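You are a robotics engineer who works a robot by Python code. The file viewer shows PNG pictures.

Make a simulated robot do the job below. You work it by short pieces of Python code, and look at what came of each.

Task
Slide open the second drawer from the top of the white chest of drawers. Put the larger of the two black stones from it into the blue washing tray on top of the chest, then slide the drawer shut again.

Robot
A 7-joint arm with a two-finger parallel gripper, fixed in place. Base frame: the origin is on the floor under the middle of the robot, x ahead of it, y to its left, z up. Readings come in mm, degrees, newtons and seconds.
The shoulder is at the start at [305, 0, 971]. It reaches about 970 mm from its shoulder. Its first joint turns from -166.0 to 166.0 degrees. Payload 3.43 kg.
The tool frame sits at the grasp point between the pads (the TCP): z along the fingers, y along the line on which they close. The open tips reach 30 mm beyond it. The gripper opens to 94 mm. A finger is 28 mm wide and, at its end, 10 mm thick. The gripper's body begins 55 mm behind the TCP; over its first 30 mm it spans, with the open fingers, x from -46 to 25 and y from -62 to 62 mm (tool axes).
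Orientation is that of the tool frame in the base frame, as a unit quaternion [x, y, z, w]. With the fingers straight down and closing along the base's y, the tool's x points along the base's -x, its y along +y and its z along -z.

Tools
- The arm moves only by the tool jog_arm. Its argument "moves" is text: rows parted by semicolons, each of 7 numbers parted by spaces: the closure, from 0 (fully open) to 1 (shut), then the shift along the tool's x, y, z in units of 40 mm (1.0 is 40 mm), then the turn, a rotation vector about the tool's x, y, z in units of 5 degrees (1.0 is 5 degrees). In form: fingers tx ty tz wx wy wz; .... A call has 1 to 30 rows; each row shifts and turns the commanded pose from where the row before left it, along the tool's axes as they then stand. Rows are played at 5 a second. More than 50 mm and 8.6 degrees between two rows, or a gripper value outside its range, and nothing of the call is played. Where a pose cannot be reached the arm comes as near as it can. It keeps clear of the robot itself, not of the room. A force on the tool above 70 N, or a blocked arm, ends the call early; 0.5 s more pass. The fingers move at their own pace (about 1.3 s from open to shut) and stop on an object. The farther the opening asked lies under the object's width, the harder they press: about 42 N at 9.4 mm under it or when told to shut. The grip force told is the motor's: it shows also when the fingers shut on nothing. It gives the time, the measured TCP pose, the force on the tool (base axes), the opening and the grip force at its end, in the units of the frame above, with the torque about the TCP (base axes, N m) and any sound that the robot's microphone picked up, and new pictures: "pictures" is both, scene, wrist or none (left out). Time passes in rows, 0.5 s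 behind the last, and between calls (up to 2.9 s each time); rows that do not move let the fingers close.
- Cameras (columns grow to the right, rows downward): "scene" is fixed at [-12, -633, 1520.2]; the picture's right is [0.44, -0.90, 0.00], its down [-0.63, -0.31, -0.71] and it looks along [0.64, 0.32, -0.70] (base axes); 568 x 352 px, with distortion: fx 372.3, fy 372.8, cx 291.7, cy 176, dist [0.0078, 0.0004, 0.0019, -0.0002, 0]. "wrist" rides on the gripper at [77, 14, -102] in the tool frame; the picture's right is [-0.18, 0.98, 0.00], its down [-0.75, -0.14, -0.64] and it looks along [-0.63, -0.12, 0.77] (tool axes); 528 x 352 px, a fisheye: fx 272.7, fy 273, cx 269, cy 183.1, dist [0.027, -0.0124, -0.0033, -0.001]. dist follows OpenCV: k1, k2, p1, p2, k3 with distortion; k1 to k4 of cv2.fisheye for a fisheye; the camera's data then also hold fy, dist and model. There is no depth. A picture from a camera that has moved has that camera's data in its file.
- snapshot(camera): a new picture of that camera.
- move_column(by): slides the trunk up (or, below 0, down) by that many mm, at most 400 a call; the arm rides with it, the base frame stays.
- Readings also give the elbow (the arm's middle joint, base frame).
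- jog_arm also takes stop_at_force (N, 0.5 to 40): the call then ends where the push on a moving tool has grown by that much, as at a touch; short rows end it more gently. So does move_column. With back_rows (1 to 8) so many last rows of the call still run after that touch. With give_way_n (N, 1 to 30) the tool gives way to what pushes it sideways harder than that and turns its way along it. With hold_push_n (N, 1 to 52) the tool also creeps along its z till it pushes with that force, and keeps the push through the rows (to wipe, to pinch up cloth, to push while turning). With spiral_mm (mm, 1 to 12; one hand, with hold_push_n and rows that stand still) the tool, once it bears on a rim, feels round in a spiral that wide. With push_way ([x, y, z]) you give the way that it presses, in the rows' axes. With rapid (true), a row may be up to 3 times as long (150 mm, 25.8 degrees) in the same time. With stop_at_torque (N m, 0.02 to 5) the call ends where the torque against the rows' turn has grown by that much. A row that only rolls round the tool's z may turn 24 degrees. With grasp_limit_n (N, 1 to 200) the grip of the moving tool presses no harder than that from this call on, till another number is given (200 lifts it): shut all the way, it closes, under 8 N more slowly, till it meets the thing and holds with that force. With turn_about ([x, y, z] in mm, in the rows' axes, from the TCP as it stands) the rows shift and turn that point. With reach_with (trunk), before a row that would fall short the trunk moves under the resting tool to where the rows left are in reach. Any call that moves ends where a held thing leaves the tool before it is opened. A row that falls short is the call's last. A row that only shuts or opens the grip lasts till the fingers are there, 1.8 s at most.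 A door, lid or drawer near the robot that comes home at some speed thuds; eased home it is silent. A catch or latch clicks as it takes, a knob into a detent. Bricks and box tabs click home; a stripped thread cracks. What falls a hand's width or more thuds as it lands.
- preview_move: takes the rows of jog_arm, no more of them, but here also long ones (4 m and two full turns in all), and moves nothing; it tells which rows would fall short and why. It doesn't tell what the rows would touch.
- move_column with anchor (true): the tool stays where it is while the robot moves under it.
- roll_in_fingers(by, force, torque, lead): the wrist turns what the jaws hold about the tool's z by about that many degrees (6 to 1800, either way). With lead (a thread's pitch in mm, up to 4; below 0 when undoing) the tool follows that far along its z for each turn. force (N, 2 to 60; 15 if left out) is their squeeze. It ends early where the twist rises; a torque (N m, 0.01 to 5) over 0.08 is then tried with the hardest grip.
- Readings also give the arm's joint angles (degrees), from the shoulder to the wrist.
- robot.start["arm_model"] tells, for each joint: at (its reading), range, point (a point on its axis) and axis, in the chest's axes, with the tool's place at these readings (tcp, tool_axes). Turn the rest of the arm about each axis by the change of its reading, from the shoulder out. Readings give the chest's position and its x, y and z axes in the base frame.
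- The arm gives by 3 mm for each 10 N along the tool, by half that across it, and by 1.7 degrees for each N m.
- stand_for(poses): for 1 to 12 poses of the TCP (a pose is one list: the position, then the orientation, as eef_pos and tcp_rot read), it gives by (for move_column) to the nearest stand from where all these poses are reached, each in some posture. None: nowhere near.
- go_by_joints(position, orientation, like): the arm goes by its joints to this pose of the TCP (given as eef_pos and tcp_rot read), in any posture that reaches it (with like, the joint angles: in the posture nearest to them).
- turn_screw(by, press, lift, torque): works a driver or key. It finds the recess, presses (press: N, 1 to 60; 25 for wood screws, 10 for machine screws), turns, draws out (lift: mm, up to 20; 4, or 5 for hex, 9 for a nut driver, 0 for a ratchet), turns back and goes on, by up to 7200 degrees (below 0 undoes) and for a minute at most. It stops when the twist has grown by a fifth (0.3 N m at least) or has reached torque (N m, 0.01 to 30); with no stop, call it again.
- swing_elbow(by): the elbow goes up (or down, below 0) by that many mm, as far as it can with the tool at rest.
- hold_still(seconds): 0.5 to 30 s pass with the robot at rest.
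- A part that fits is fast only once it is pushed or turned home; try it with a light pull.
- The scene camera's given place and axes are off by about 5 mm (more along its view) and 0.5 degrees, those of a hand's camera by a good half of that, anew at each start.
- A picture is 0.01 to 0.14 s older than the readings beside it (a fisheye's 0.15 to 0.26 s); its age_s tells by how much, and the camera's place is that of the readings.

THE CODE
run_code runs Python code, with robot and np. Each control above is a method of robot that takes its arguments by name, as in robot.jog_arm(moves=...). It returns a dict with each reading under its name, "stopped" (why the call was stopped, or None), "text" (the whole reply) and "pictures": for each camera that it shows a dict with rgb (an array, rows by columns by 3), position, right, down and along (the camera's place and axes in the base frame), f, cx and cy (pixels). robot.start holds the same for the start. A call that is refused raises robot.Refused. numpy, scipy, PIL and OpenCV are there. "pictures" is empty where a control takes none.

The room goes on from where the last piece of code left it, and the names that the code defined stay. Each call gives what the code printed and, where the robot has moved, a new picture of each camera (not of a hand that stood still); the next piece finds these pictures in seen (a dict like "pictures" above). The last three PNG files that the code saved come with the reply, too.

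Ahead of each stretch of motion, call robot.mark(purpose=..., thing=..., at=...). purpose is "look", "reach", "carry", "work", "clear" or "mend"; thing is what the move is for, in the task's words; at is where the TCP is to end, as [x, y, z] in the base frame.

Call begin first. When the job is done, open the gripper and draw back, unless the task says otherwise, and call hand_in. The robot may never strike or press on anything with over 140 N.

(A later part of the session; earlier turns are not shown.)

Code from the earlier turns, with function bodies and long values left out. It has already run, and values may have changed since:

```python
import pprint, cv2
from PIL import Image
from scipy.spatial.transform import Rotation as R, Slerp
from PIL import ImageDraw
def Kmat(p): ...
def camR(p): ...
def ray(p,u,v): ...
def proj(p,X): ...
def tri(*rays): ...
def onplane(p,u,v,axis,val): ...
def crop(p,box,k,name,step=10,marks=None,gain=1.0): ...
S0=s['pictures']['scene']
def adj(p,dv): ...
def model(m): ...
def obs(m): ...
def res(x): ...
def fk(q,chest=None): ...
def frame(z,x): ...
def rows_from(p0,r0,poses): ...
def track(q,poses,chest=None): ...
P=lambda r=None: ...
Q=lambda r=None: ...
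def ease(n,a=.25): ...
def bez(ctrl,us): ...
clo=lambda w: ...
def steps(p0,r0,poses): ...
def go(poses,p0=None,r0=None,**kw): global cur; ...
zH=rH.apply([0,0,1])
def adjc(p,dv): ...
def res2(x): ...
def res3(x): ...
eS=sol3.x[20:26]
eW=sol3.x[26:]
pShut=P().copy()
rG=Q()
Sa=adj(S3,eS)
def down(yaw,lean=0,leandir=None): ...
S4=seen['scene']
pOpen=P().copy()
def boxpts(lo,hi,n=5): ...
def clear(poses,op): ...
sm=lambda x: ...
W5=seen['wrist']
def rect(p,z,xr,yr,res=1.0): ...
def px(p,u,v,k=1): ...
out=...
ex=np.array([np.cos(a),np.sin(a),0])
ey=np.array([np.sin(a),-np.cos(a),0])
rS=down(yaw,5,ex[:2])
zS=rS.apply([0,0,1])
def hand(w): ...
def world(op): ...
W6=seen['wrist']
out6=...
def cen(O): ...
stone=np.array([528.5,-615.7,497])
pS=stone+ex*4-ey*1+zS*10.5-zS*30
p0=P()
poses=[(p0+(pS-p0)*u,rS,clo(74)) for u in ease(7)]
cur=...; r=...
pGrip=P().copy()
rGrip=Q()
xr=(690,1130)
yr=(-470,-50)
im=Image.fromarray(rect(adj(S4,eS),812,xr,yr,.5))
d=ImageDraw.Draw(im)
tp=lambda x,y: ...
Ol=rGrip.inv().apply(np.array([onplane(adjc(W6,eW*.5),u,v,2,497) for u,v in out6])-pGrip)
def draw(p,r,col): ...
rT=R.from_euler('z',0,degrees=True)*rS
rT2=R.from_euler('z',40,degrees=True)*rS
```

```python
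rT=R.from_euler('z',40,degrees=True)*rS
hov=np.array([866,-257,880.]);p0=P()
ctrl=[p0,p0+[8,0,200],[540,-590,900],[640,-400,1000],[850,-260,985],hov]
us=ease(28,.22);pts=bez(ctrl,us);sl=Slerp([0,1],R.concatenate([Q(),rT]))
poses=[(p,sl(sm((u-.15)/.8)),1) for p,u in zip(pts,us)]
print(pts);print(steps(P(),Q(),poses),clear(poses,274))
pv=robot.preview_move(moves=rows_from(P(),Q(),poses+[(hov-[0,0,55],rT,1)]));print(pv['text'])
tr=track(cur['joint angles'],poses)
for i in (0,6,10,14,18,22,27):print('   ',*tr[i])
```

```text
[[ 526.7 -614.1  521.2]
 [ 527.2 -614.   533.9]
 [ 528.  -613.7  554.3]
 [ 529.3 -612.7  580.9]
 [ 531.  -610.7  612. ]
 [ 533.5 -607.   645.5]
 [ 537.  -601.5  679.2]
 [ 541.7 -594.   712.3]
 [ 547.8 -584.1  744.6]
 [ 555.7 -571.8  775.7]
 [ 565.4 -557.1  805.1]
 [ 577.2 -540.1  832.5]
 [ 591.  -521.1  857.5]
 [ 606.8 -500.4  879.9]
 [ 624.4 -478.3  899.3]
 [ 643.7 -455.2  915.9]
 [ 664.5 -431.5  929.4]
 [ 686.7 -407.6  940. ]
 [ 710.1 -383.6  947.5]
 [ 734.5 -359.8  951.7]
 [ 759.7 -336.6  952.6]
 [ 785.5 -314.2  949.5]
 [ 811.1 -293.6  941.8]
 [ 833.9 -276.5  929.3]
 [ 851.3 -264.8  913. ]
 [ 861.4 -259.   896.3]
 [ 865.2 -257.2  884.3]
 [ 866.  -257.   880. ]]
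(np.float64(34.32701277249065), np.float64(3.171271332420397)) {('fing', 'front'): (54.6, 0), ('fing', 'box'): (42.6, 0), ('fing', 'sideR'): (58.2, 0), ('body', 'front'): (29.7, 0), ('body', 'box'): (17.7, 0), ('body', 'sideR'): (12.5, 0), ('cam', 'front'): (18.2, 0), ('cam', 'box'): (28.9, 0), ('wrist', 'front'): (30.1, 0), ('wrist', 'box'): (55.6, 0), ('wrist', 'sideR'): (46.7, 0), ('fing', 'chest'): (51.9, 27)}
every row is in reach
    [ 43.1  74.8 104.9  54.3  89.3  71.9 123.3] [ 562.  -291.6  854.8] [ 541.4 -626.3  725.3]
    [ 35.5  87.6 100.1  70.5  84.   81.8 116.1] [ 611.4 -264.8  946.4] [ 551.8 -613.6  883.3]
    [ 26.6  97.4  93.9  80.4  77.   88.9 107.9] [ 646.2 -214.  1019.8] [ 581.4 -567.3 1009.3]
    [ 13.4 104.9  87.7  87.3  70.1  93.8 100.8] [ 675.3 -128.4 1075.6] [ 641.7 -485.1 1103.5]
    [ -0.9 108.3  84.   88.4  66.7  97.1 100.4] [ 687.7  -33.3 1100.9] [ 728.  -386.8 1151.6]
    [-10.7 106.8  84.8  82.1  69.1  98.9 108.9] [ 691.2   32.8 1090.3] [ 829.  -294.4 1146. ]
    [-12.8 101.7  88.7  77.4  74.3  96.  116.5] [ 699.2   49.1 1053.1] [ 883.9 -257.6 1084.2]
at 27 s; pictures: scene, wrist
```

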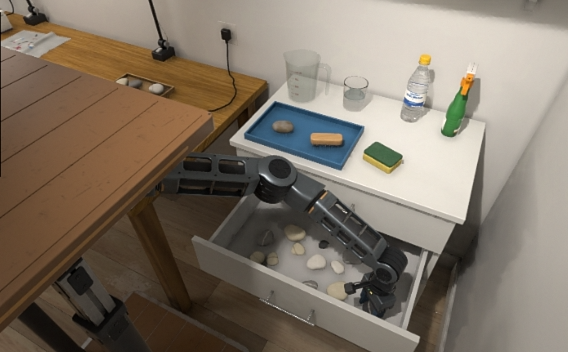

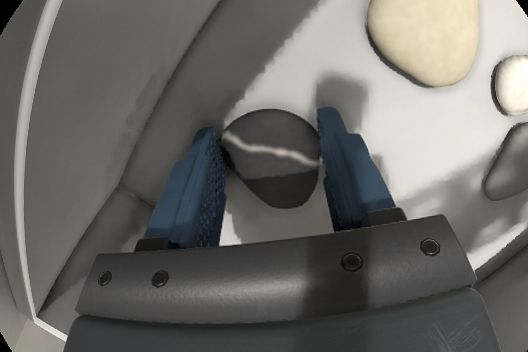

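```python
hov=np.array([866,-257,872.])
ctrl=[p0,p0+[8,2,200],[540,-590,880],[630,-400,960],[845,-262,945],hov]
us=ease(28,.22);pts=bez(ctrl,us)
poses=[(p,sl(sm((u-.15)/.8)),1) for p,u in zip(pts,us)]
print(pts[12:],clear(poses[:-4],274))
robot.mark(purpose='carry',thing='the larger black stone, into the blue washing tray',at=[866,-257,836])
r=go(poses)
```

```text
[[ 589.3 -519.2  839.3]
 [ 605.  -498.2  859.1]
 [ 622.3 -476.1  876.1]
 [ 641.2 -453.3  890.2]
 [ 661.5 -430.1  901.7]
 [ 682.9 -406.9  910.6]
 [ 705.4 -383.8  917. ]
 [ 728.8 -361.1  920.9]
 [ 753.  -339.   922.3]
 [ 778.  -317.7  921. ]
 [ 803.  -297.7  916.5]
 [ 826.2 -280.7  908.9]
 [ 845.5 -267.9  898.2]
 [ 858.6 -260.3  886.1]
 [ 864.6 -257.4  875.9]
 [ 866.  -257.   872. ]] {('fing', 'front'): (54.6, 0), ('fing', 'box'): (42.6, 0), ('fing', 'sideR'): (58.2, 0), ('body', 'front'): (29.7, 0), ('body', 'box'): (17.7, 0), ('body', 'sideR'): (12.5, 0), ('cam', 'front'): (18.1, 0), ('cam', 'box'): (28.7, 0), ('wrist', 'front'): (30.0, 0), ('wrist', 'box'): (55.4, 0), ('wrist', 'sideR'): (46.5, 0)}
clock: 33.0
eef_pos: [864.0, -253.8, 872.6]
tcp_rot: [0.018, 0.999, -0.003, -0.042]
ft_force: [0.2, 0.3, -0.7]
ft_torque: [0.01, 0.02, 0.0]
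width: 51.3
grip_force: 42.1
joint angles: [-13.7, 101.0, 88.4, 79.0, 75.1, 95.3, 115.9]
elbow: [702.6, 55.4, 1048.1]
joints allow a turn about the tool's z of: [50.0, -220.0]
trunk travel left (down, up): [-87.0, 403.0]
chest position: [306.9, -0.4, 970.6]
chest axes: [[1.0, 0.0001, -0.0018], [-0.0001, 1.0, 0.0], [0.0018, 0.0, 1.0]]
at 33 s; pictures: scene, wrist
```

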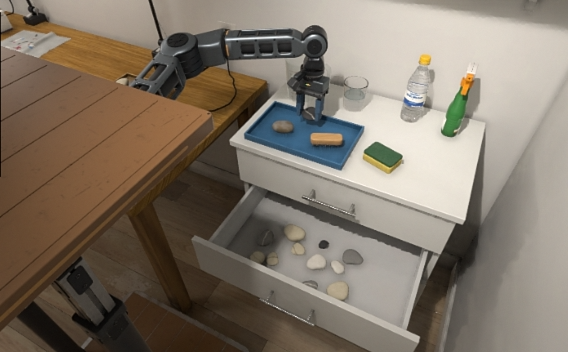

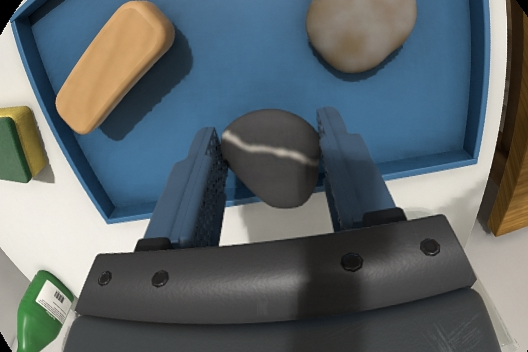

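```python
W8=seen['wrist'];S8=seen['scene'];Wb=adjc(W8,eW*.5)
print('BR',tri(ray(Sa,363.5,126),ray(Wb,108,224)),'BL',tri(ray(Sa,274.3,100.5),ray(Wb,478,163)))
for z in (805,812,819): print(z,onplane(Wb,108,224,2,z),onplane(Wb,478,163,2,z))
im=Image.fromarray(rect(Wb,814,xr,yr,.5));d=ImageDraw.Draw(im)
for x in range(700,1130,50): d.text(tp(x+3,-52),str(x),fill='red');d.line([tp(x,-70),tp(x,-80)],fill='red')
for y in range(-450,-50,50): d.text(tp(700,y),str(y),fill='red');d.line([tp(700,y),tp(710,y)],fill='red')
draw(np.array([862,-256,835]),rT,'lime');im.save('a.png')
crop(S8,(235,205,400,325),9,'b.png',gain=1.7)
```

```text
BR (array([ 919.9, -415.8,  822.9]), [1.6426976037882204, 1.6426976037882952]) BL (array([ 915.4, -100.1,  827.6]), [2.838477055504675, 2.83847705550463])
805 [ 935.9 -438.5  805. ] [935.1 -76.  805. ]
812 [ 930.4 -430.4  812. ] [929.7 -82.3 812. ]
819 [ 924.9 -422.2  819. ] [924.2 -88.6 819. ]
at 33 s; pictures: a.png, b.png
```

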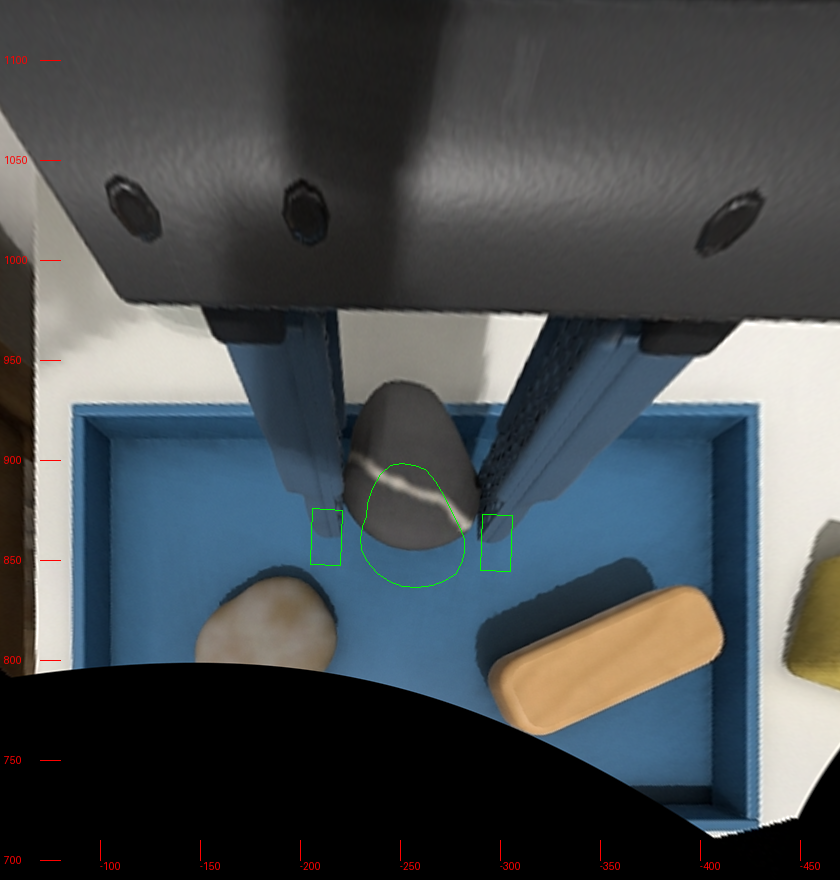

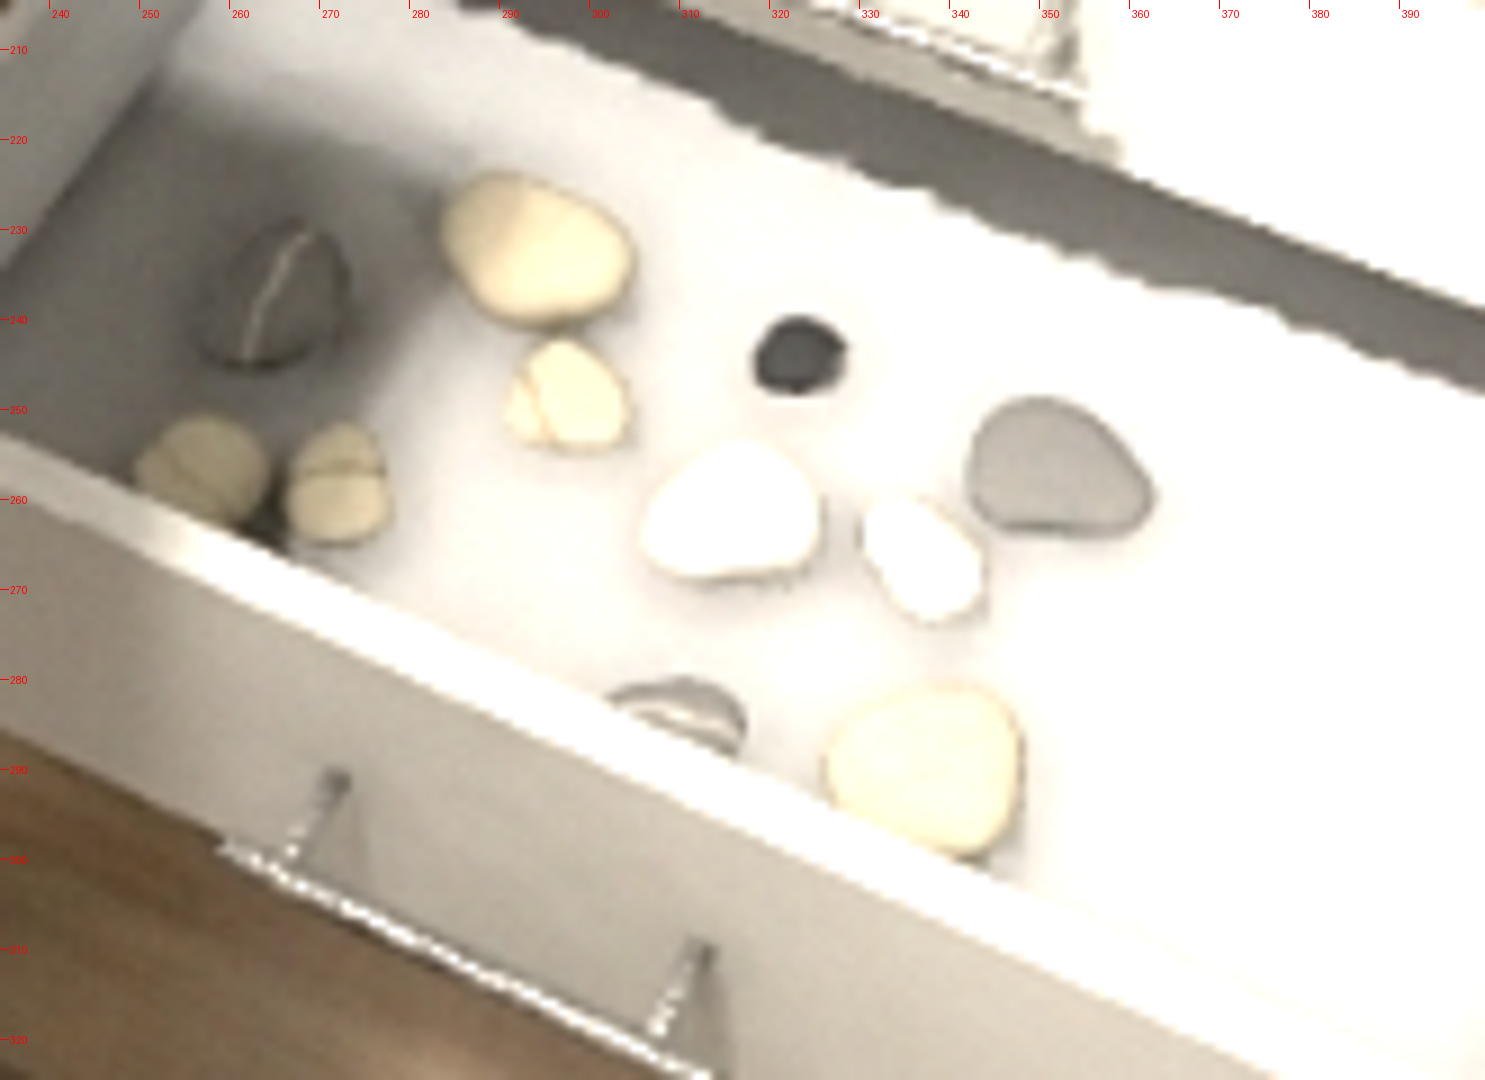

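```python
p0=P();zs=[868,863,858,854,851,848.5,846,844,842,840,838,836,834,832,830,828]
poses=[(np.r_[p0[:2]+(np.array([860,-261])-p0[:2])*min(1,(i+1)/4),z],rT,1) for i,z in enumerate(zs)]
robot.mark(purpose='carry',thing='the larger black stone, into the blue washing tray',at=[860,-261,841])
r=go(poses,stop_at_force=3)
```

```text
clock: 36.0
eef_pos: [860.1, -261.4, 839.1]
tcp_rot: [0.017, 0.999, 0.0, -0.044]
ft_force: [0.0, -0.6, -1.0]
ft_torque: [-0.03, 0.0, 0.02]
width: 51.3
grip_force: 41.6
joint angles: [-13.0, 98.7, 90.3, 80.0, 76.9, 93.3, 114.7]
elbow: [699.7, 53.9, 1032.3]
joints allow a turn about the tool's z of: [50.0, -270.0]
trunk travel left (down, up): [-86.0, 404.0]
chest position: [306.9, -0.4, 970.6]
chest axes: [[1.0, 0.0, -0.0017], [0.0, 1.0, 0.0], [0.0017, 0.0, 1.0]]
stopped in row 12: the force on the tool changed by as much as was asked; the commanded pose now lies on the row's line, as far along as the tool got
at 36 s; pictures: scene, wrist
```

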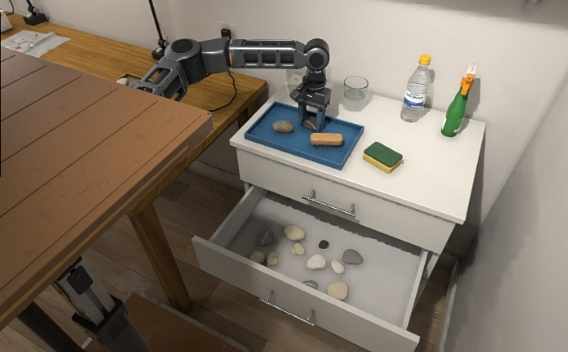

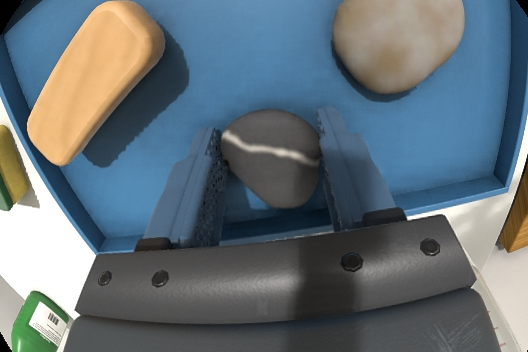

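```python
p0=P();pre2=pOpen-zH*35
ctrl=[p0,p0+[0,0,150],[740,-290,940],[430,-385,850],[330,-407,730],pOpen-zH*120,pre2]
us=ease(28,.22);pts=bez(ctrl,us);sl=Slerp([0,1],R.concatenate([Q(),rG]))
poses=[(p,sl(sm((u-.08)/.88)),clo(68-38*sm((u-.15)/.5))) for p,u in zip(pts,us)]
print(pts);print(steps(P(),Q(),poses),clear(poses[5:-4],274),clear(poses[-4:],274))
pv=robot.preview_move(moves=rows_from(P(),Q(),poses+[(pOpen,rG,.7),(pShut,rG,1)]));print(pv['text'])
tr=track(cur['joint angles'],poses+[(pOpen,rG,.7),(pOpen+[140,0,0],rG,1),(pShut,rG,1)])
for i in (0,6,10,14,18,22,27,30):print('   ',*tr[i])
```

```text
[[ 860.1 -261.4  843.3]
 [ 859.4 -261.6  855.8]
 [ 856.  -262.4  875.3]
 [ 844.7 -265.3  898.3]
 [ 820.9 -271.6  915.5]
 [ 789.9 -280.1  921.6]
 [ 757.7 -288.9  920.5]
 [ 725.8 -297.7  915.4]
 [ 694.5 -306.4  907.8]
 [ 663.6 -315.   898.4]
 [ 633.1 -323.5  887.5]
 [ 603.1 -331.8  875.3]
 [ 573.5 -340.   862. ]
 [ 544.4 -347.9  847.6]
 [ 515.9 -355.7  832. ]
 [ 488.  -363.3  815.2]
 [ 460.8 -370.6  797.2]
 [ 434.6 -377.6  777.7]
 [ 409.5 -384.1  756.5]
 [ 386.1 -390.2  733.5]
 [ 364.9 -395.7  708.2]
 [ 347.1 -400.3  680.3]
 [ 334.7 -403.8  650.1]
 [ 330.5 -405.9  620.2]
 [ 335.2 -406.8  594.8]
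 [ 344.7 -407.   577.4]
 [ 353.  -407.   568.2]
 [ 356.2 -407.   565.4]]
(np.float64(33.43525238855188), np.float64(7.3041363865483575)) {('fing', 'front'): (59.0, 18)} {('fing', 'front'): (33.4, 3), ('fing', 'bar'): (14.5, 3), ('fing', 'box'): (52.4, 3)}
every row is in reach
    [-13.   98.9  90.1  79.9  76.6  93.5 114.8] [ 702.6   51.6 1032.4] [ 878.1 -261.7 1047.5]
    [-13.6 106.6  84.2  95.5  70.5  96.4 102.7] [ 689.4   52.2 1089. ] [ 767.3 -296.7 1125.1]
    [ -5.3 110.   86.9 114.6  75.2  95.1  94.4] [ 685.9   -4.4 1109.9] [ 605.1 -353.9 1088.3]
    [ 15.1 111.6  96.8 125.9  83.6  98.2  89. ] [ 659.1 -135.9 1114.3] [ 431.6 -395.6 1014.6]
    [ 41.3 106.2 111.1 126.6  92.3 104.4  86.6] [ 575.8 -285.2 1069.3] [ 277.4 -408.3  911.4]
    [ 60.2  94.7 123.8 117.2 101.8 106.8  88.6] [ 478.3 -366.3  981.8] [ 180.4 -406.8  785. ]
    [ 61.4  87.7 132.1 110.1 110.5 101.9  90.8] [ 472.6 -366.6  927.8] [ 199.6 -406.7  697.6]
    [ 36.4  96.  147.5 102.3 128.7  76.7 111.2] [ 619.  -256.8  979.7] [ 500.5 -407.8  675.9]
at 36 s; pictures: scene, wrist
```

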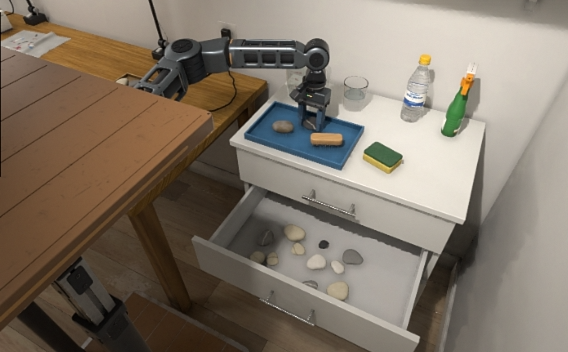

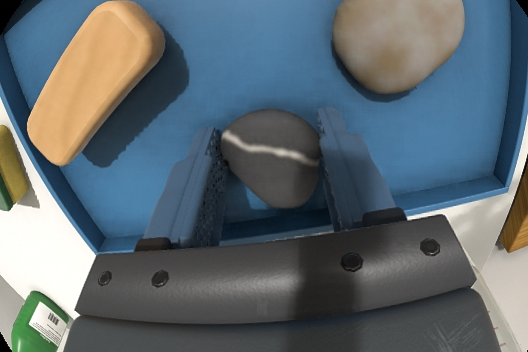

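```python
robot.mark(purpose='clear',thing='the larger black stone',at=P().tolist())
r=robot.jog_arm(moves='%.3f 0 0 0 0 0 0'%clo(68));cur=r;print(r['width'],r['ft_force'],r['eef_pos'],r['stopped'])
if r['width']>63:
    robot.mark(purpose='reach',thing='handle of the second drawer from the top',at=pOpen.tolist())
    r=go(poses)
```

```text
68.3 [0.3, -0.1, -0.6] [860.2, -261.7, 839.4] None
clock: 42.7
eef_pos: [357.0, -408.0, 564.5]
tcp_rot: [0.641, 0.641, 0.299, 0.297]
ft_force: [-0.2, 0.6, -0.4]
ft_torque: [0.01, -0.03, -0.01]
width: 30.3
grip_force: 0.0
joint angles: [63.5, 89.3, 134.8, 109.5, 108.6, 98.5, 89.7]
elbow: [460.9, -369.1, 943.9]
joints allow a turn about the tool's z of: [80.0, -270.0]
trunk travel left (down, up): [-86.0, 404.0]
chest position: [306.2, -0.9, 973.4]
chest axes: [[1.0, -0.0001, -0.0011], [0.0001, 1.0, 0.0008], [0.0011, -0.0008, 1.0]]
at 43 s; pictures: scene, wrist
```

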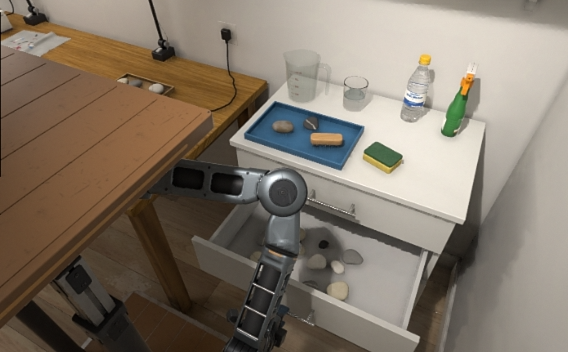

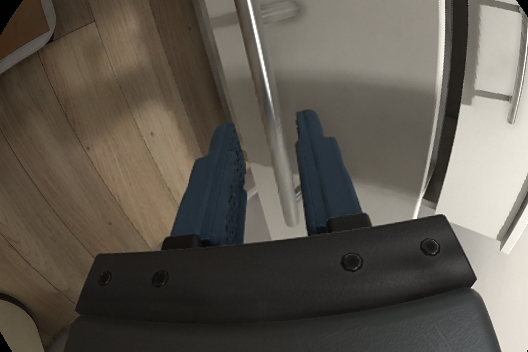

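```python
p0=P();poses=[(p0+(pOpen-p0)*u,rG,clo(30)) for u in ease(5)]
robot.mark(purpose='reach',thing='handle of the second drawer from the top',at=pOpen.tolist())
r=go(poses,stop_at_force=8)
if not r['stopped']:
    r=robot.jog_arm(moves='1 0 0 0 0 0 0');cur=r;print(r['text'])
p0=P();poses=[(p0+np.array([pShut[0]-14-p0[0],0,0])*u,Q(),1) for u in ease(20,.3)]
print(robot.preview_move(moves=rows_from(P(),Q(),poses+[(pShut+[6,0,0],rG,1)]))['text'])
```

```text
clock: 44.5
eef_pos: [382.6, -405.1, 542.1]
tcp_rot: [0.644, 0.639, 0.298, 0.297]
ft_force: [1.2, -0.5, -0.9]
ft_torque: [0.03, -0.02, -0.03]
width: 30.3
grip_force: 0.1
joint angles: [61.6, 88.3, 137.9, 108.5, 111.9, 95.9, 90.8]
elbow: [475.5, -366.3, 932.2]
joints allow a turn about the tool's z of: [80.0, -270.0]
trunk travel left (down, up): [-91.0, 399.0]
chest position: [306.2, -0.9, 973.4]
chest axes: [[1.0, 0.0, -0.0012], [0.0, 1.0, 0.0008], [0.0012, -0.0008, 1.0]]
clock: 45.5
eef_pos: [384.1, -405.5, 544.0]
tcp_rot: [0.643, 0.64, 0.298, 0.299]
ft_force: [1.9, 0.6, 2.3]
mean force: [0.81, 0.38, 1.44]
ft_torque: [-0.14, 0.0, 0.11]
width: 11.7
grip_force: 42.1
joint angles: [61.5, 88.3, 137.9, 108.4, 112.0, 96.0, 90.6]
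elbow: [471.3, -365.0, 933.9]
joints allow a turn about the tool's z of: [80.0, -270.0]
trunk travel left (down, up): [-91.0, 399.0]
chest position: [306.2, -0.8, 973.5]
chest axes: [[1.0, 0.0, -0.0012], [0.0, 1.0, 0.0007], [0.0012, -0.0007, 1.0]]
every row is in reach
at 45 s; pictures: scene, wrist
```

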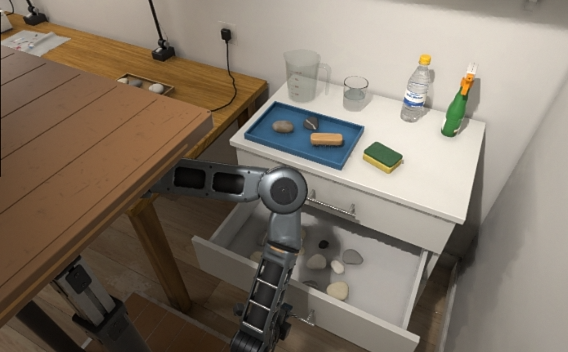

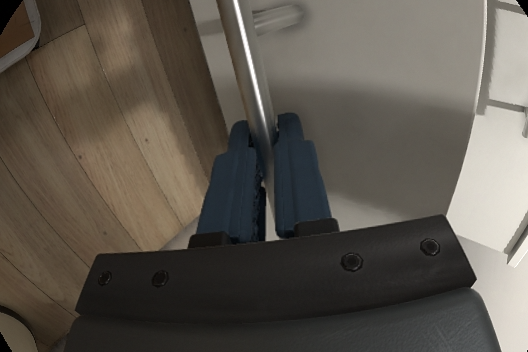

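```python
robot.mark(purpose='work',thing='second drawer from the top: slide it shut',at=[float(pShut[0]),float(P()[1]),float(P()[2])])
r=go(poses,give_way_n=10)
if not r['stopped']:
    p0=P();n=int(np.ceil((pShut[0]+9-p0[0])/2))
    poses=[(p0+np.array([2.*(i+1),0,0]),Q(),1) for i in range(n)]
    r=go(poses,stop_at_force=10)
```

```text
clock: 49.8
eef_pos: [640.0, -405.5, 543.1]
tcp_rot: [0.643, 0.64, 0.296, 0.298]
ft_force: [-3.6, 2.0, 3.4]
ft_torque: [-0.12, 0.14, 0.14]
width: 11.7
grip_force: 42.1
joint angles: [37.6, 95.6, 147.7, 103.5, 128.4, 77.8, 109.1]
elbow: [614.2, -265.2, 983.3]
joints allow a turn about the tool's z of: [60.0, -320.0]
trunk travel left (down, up): [-91.0, 399.0]
chest position: [306.4, -0.6, 973.4]
chest axes: [[1.0, 0.0, -0.0013], [0.0, 1.0, 0.0005], [0.0013, -0.0005, 1.0]]
clock: 52.7
eef_pos: [658.0, -405.4, 542.9]
tcp_rot: [0.643, 0.64, 0.298, 0.298]
ft_force: [-1.3, -2.7, 1.9]
ft_torque: [-0.03, 0.04, 0.02]
width: 11.7
grip_force: 42.1
joint angles: [26.4, 87.9, 135.9, 102.2, 137.6, 86.8, 120.4]
elbow: [652.9, -205.1, 932.2]
joints allow a turn about the tool's z of: [60.0, -320.0]
trunk travel left (down, up): [-91.0, 399.0]
chest position: [306.5, -0.7, 973.3]
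chest axes: [[1.0, 0.0001, -0.0014], [-0.0001, 1.0, 0.0006], [0.0014, -0.0006, 1.0]]
heard: click
stopped in row 12: the force on the tool changed by as much as was asked; the commanded pose now lies on the row's line, as far along as the tool got
at 53 s; pictures: scene, wrist
```

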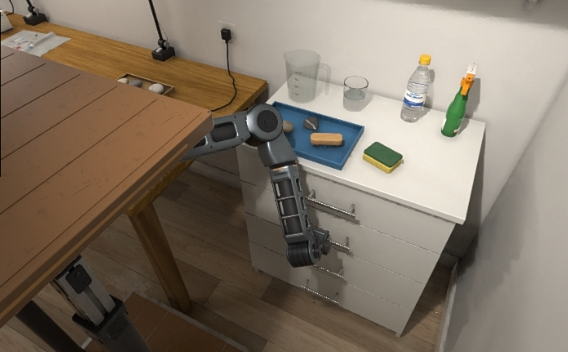

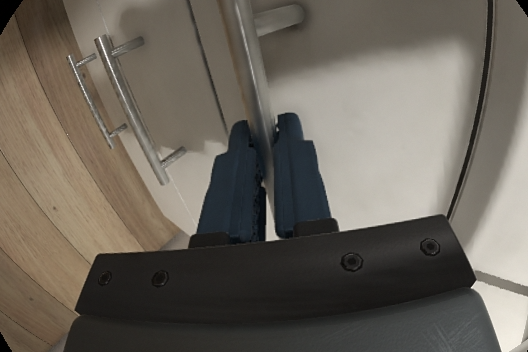

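```python
p0=P();end=p0-zH*170
robot.mark(purpose='clear',thing='handle of the second drawer',at=end.tolist())
r=robot.jog_arm(moves='%.3f 0 0 0 0 0 0'%clo(30));cur=r;print(r['width'],r['ft_force'])
poses=[(p0+(end-p0)*u,rG,clo(30+64*sm((u-.2)/.6))) for u in ease(12)]
r=go(poses)
```

```text
29.8 [0.2, 0.3, -0.3]
clock: 56.2
eef_pos: [526.9, -405.5, 650.4]
tcp_rot: [0.645, 0.638, 0.298, 0.298]
ft_force: [-0.4, 0.2, -0.3]
ft_torque: [0.0, 0.0, -0.01]
width: 93.9
grip_force: 0.0
joint angles: [33.2, 94.3, 124.7, 119.5, 123.9, 104.3, 111.8]
elbow: [627.4, -244.7, 980.3]
joints allow a turn about the tool's z of: [70.0, -290.0]
trunk travel left (down, up): [-91.0, 399.0]
chest position: [306.7, 0.0, 973.2]
chest axes: [[1.0, 0.0001, -0.0014], [-0.0001, 1.0, 0.0006], [0.0014, -0.0006, 1.0]]
at 56 s; pictures: scene, wrist
```

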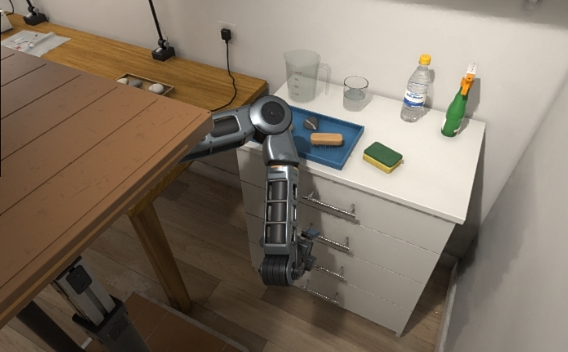

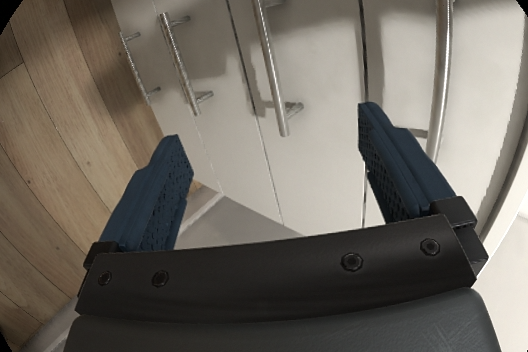

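```python
A=S0['rgb'][40:345,270:495];B=seen['scene']['rgb'][40:345,270:495]
D=np.clip(np.abs(A.astype(int)-B)*3,0,255).astype(np.uint8)
im=Image.fromarray(np.hstack([A,B,D]));im.resize((im.width*3,im.height*3),Image.BICUBIC).save('a.png')
```

```text
at 56 s; pictures: none, as the robot has not moved
```

View /workdir/runs/start0/a.png

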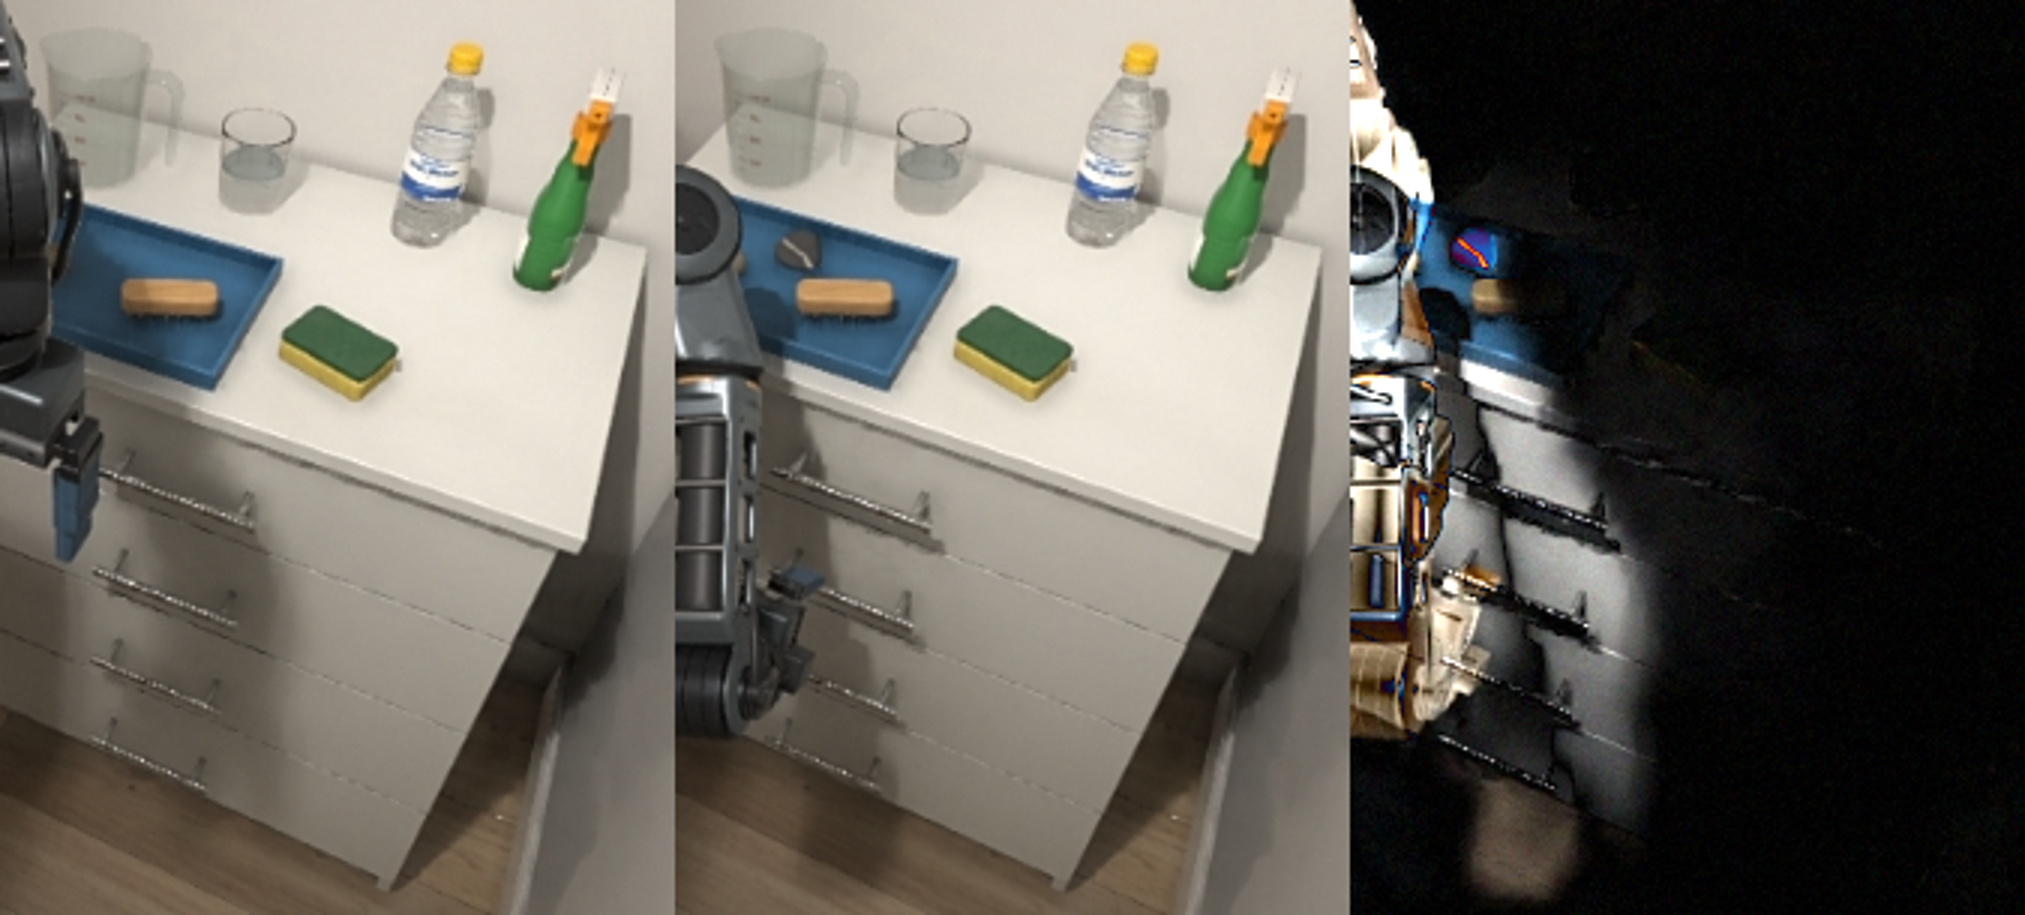

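Request:
hand_in()

```text
Handed in.
```

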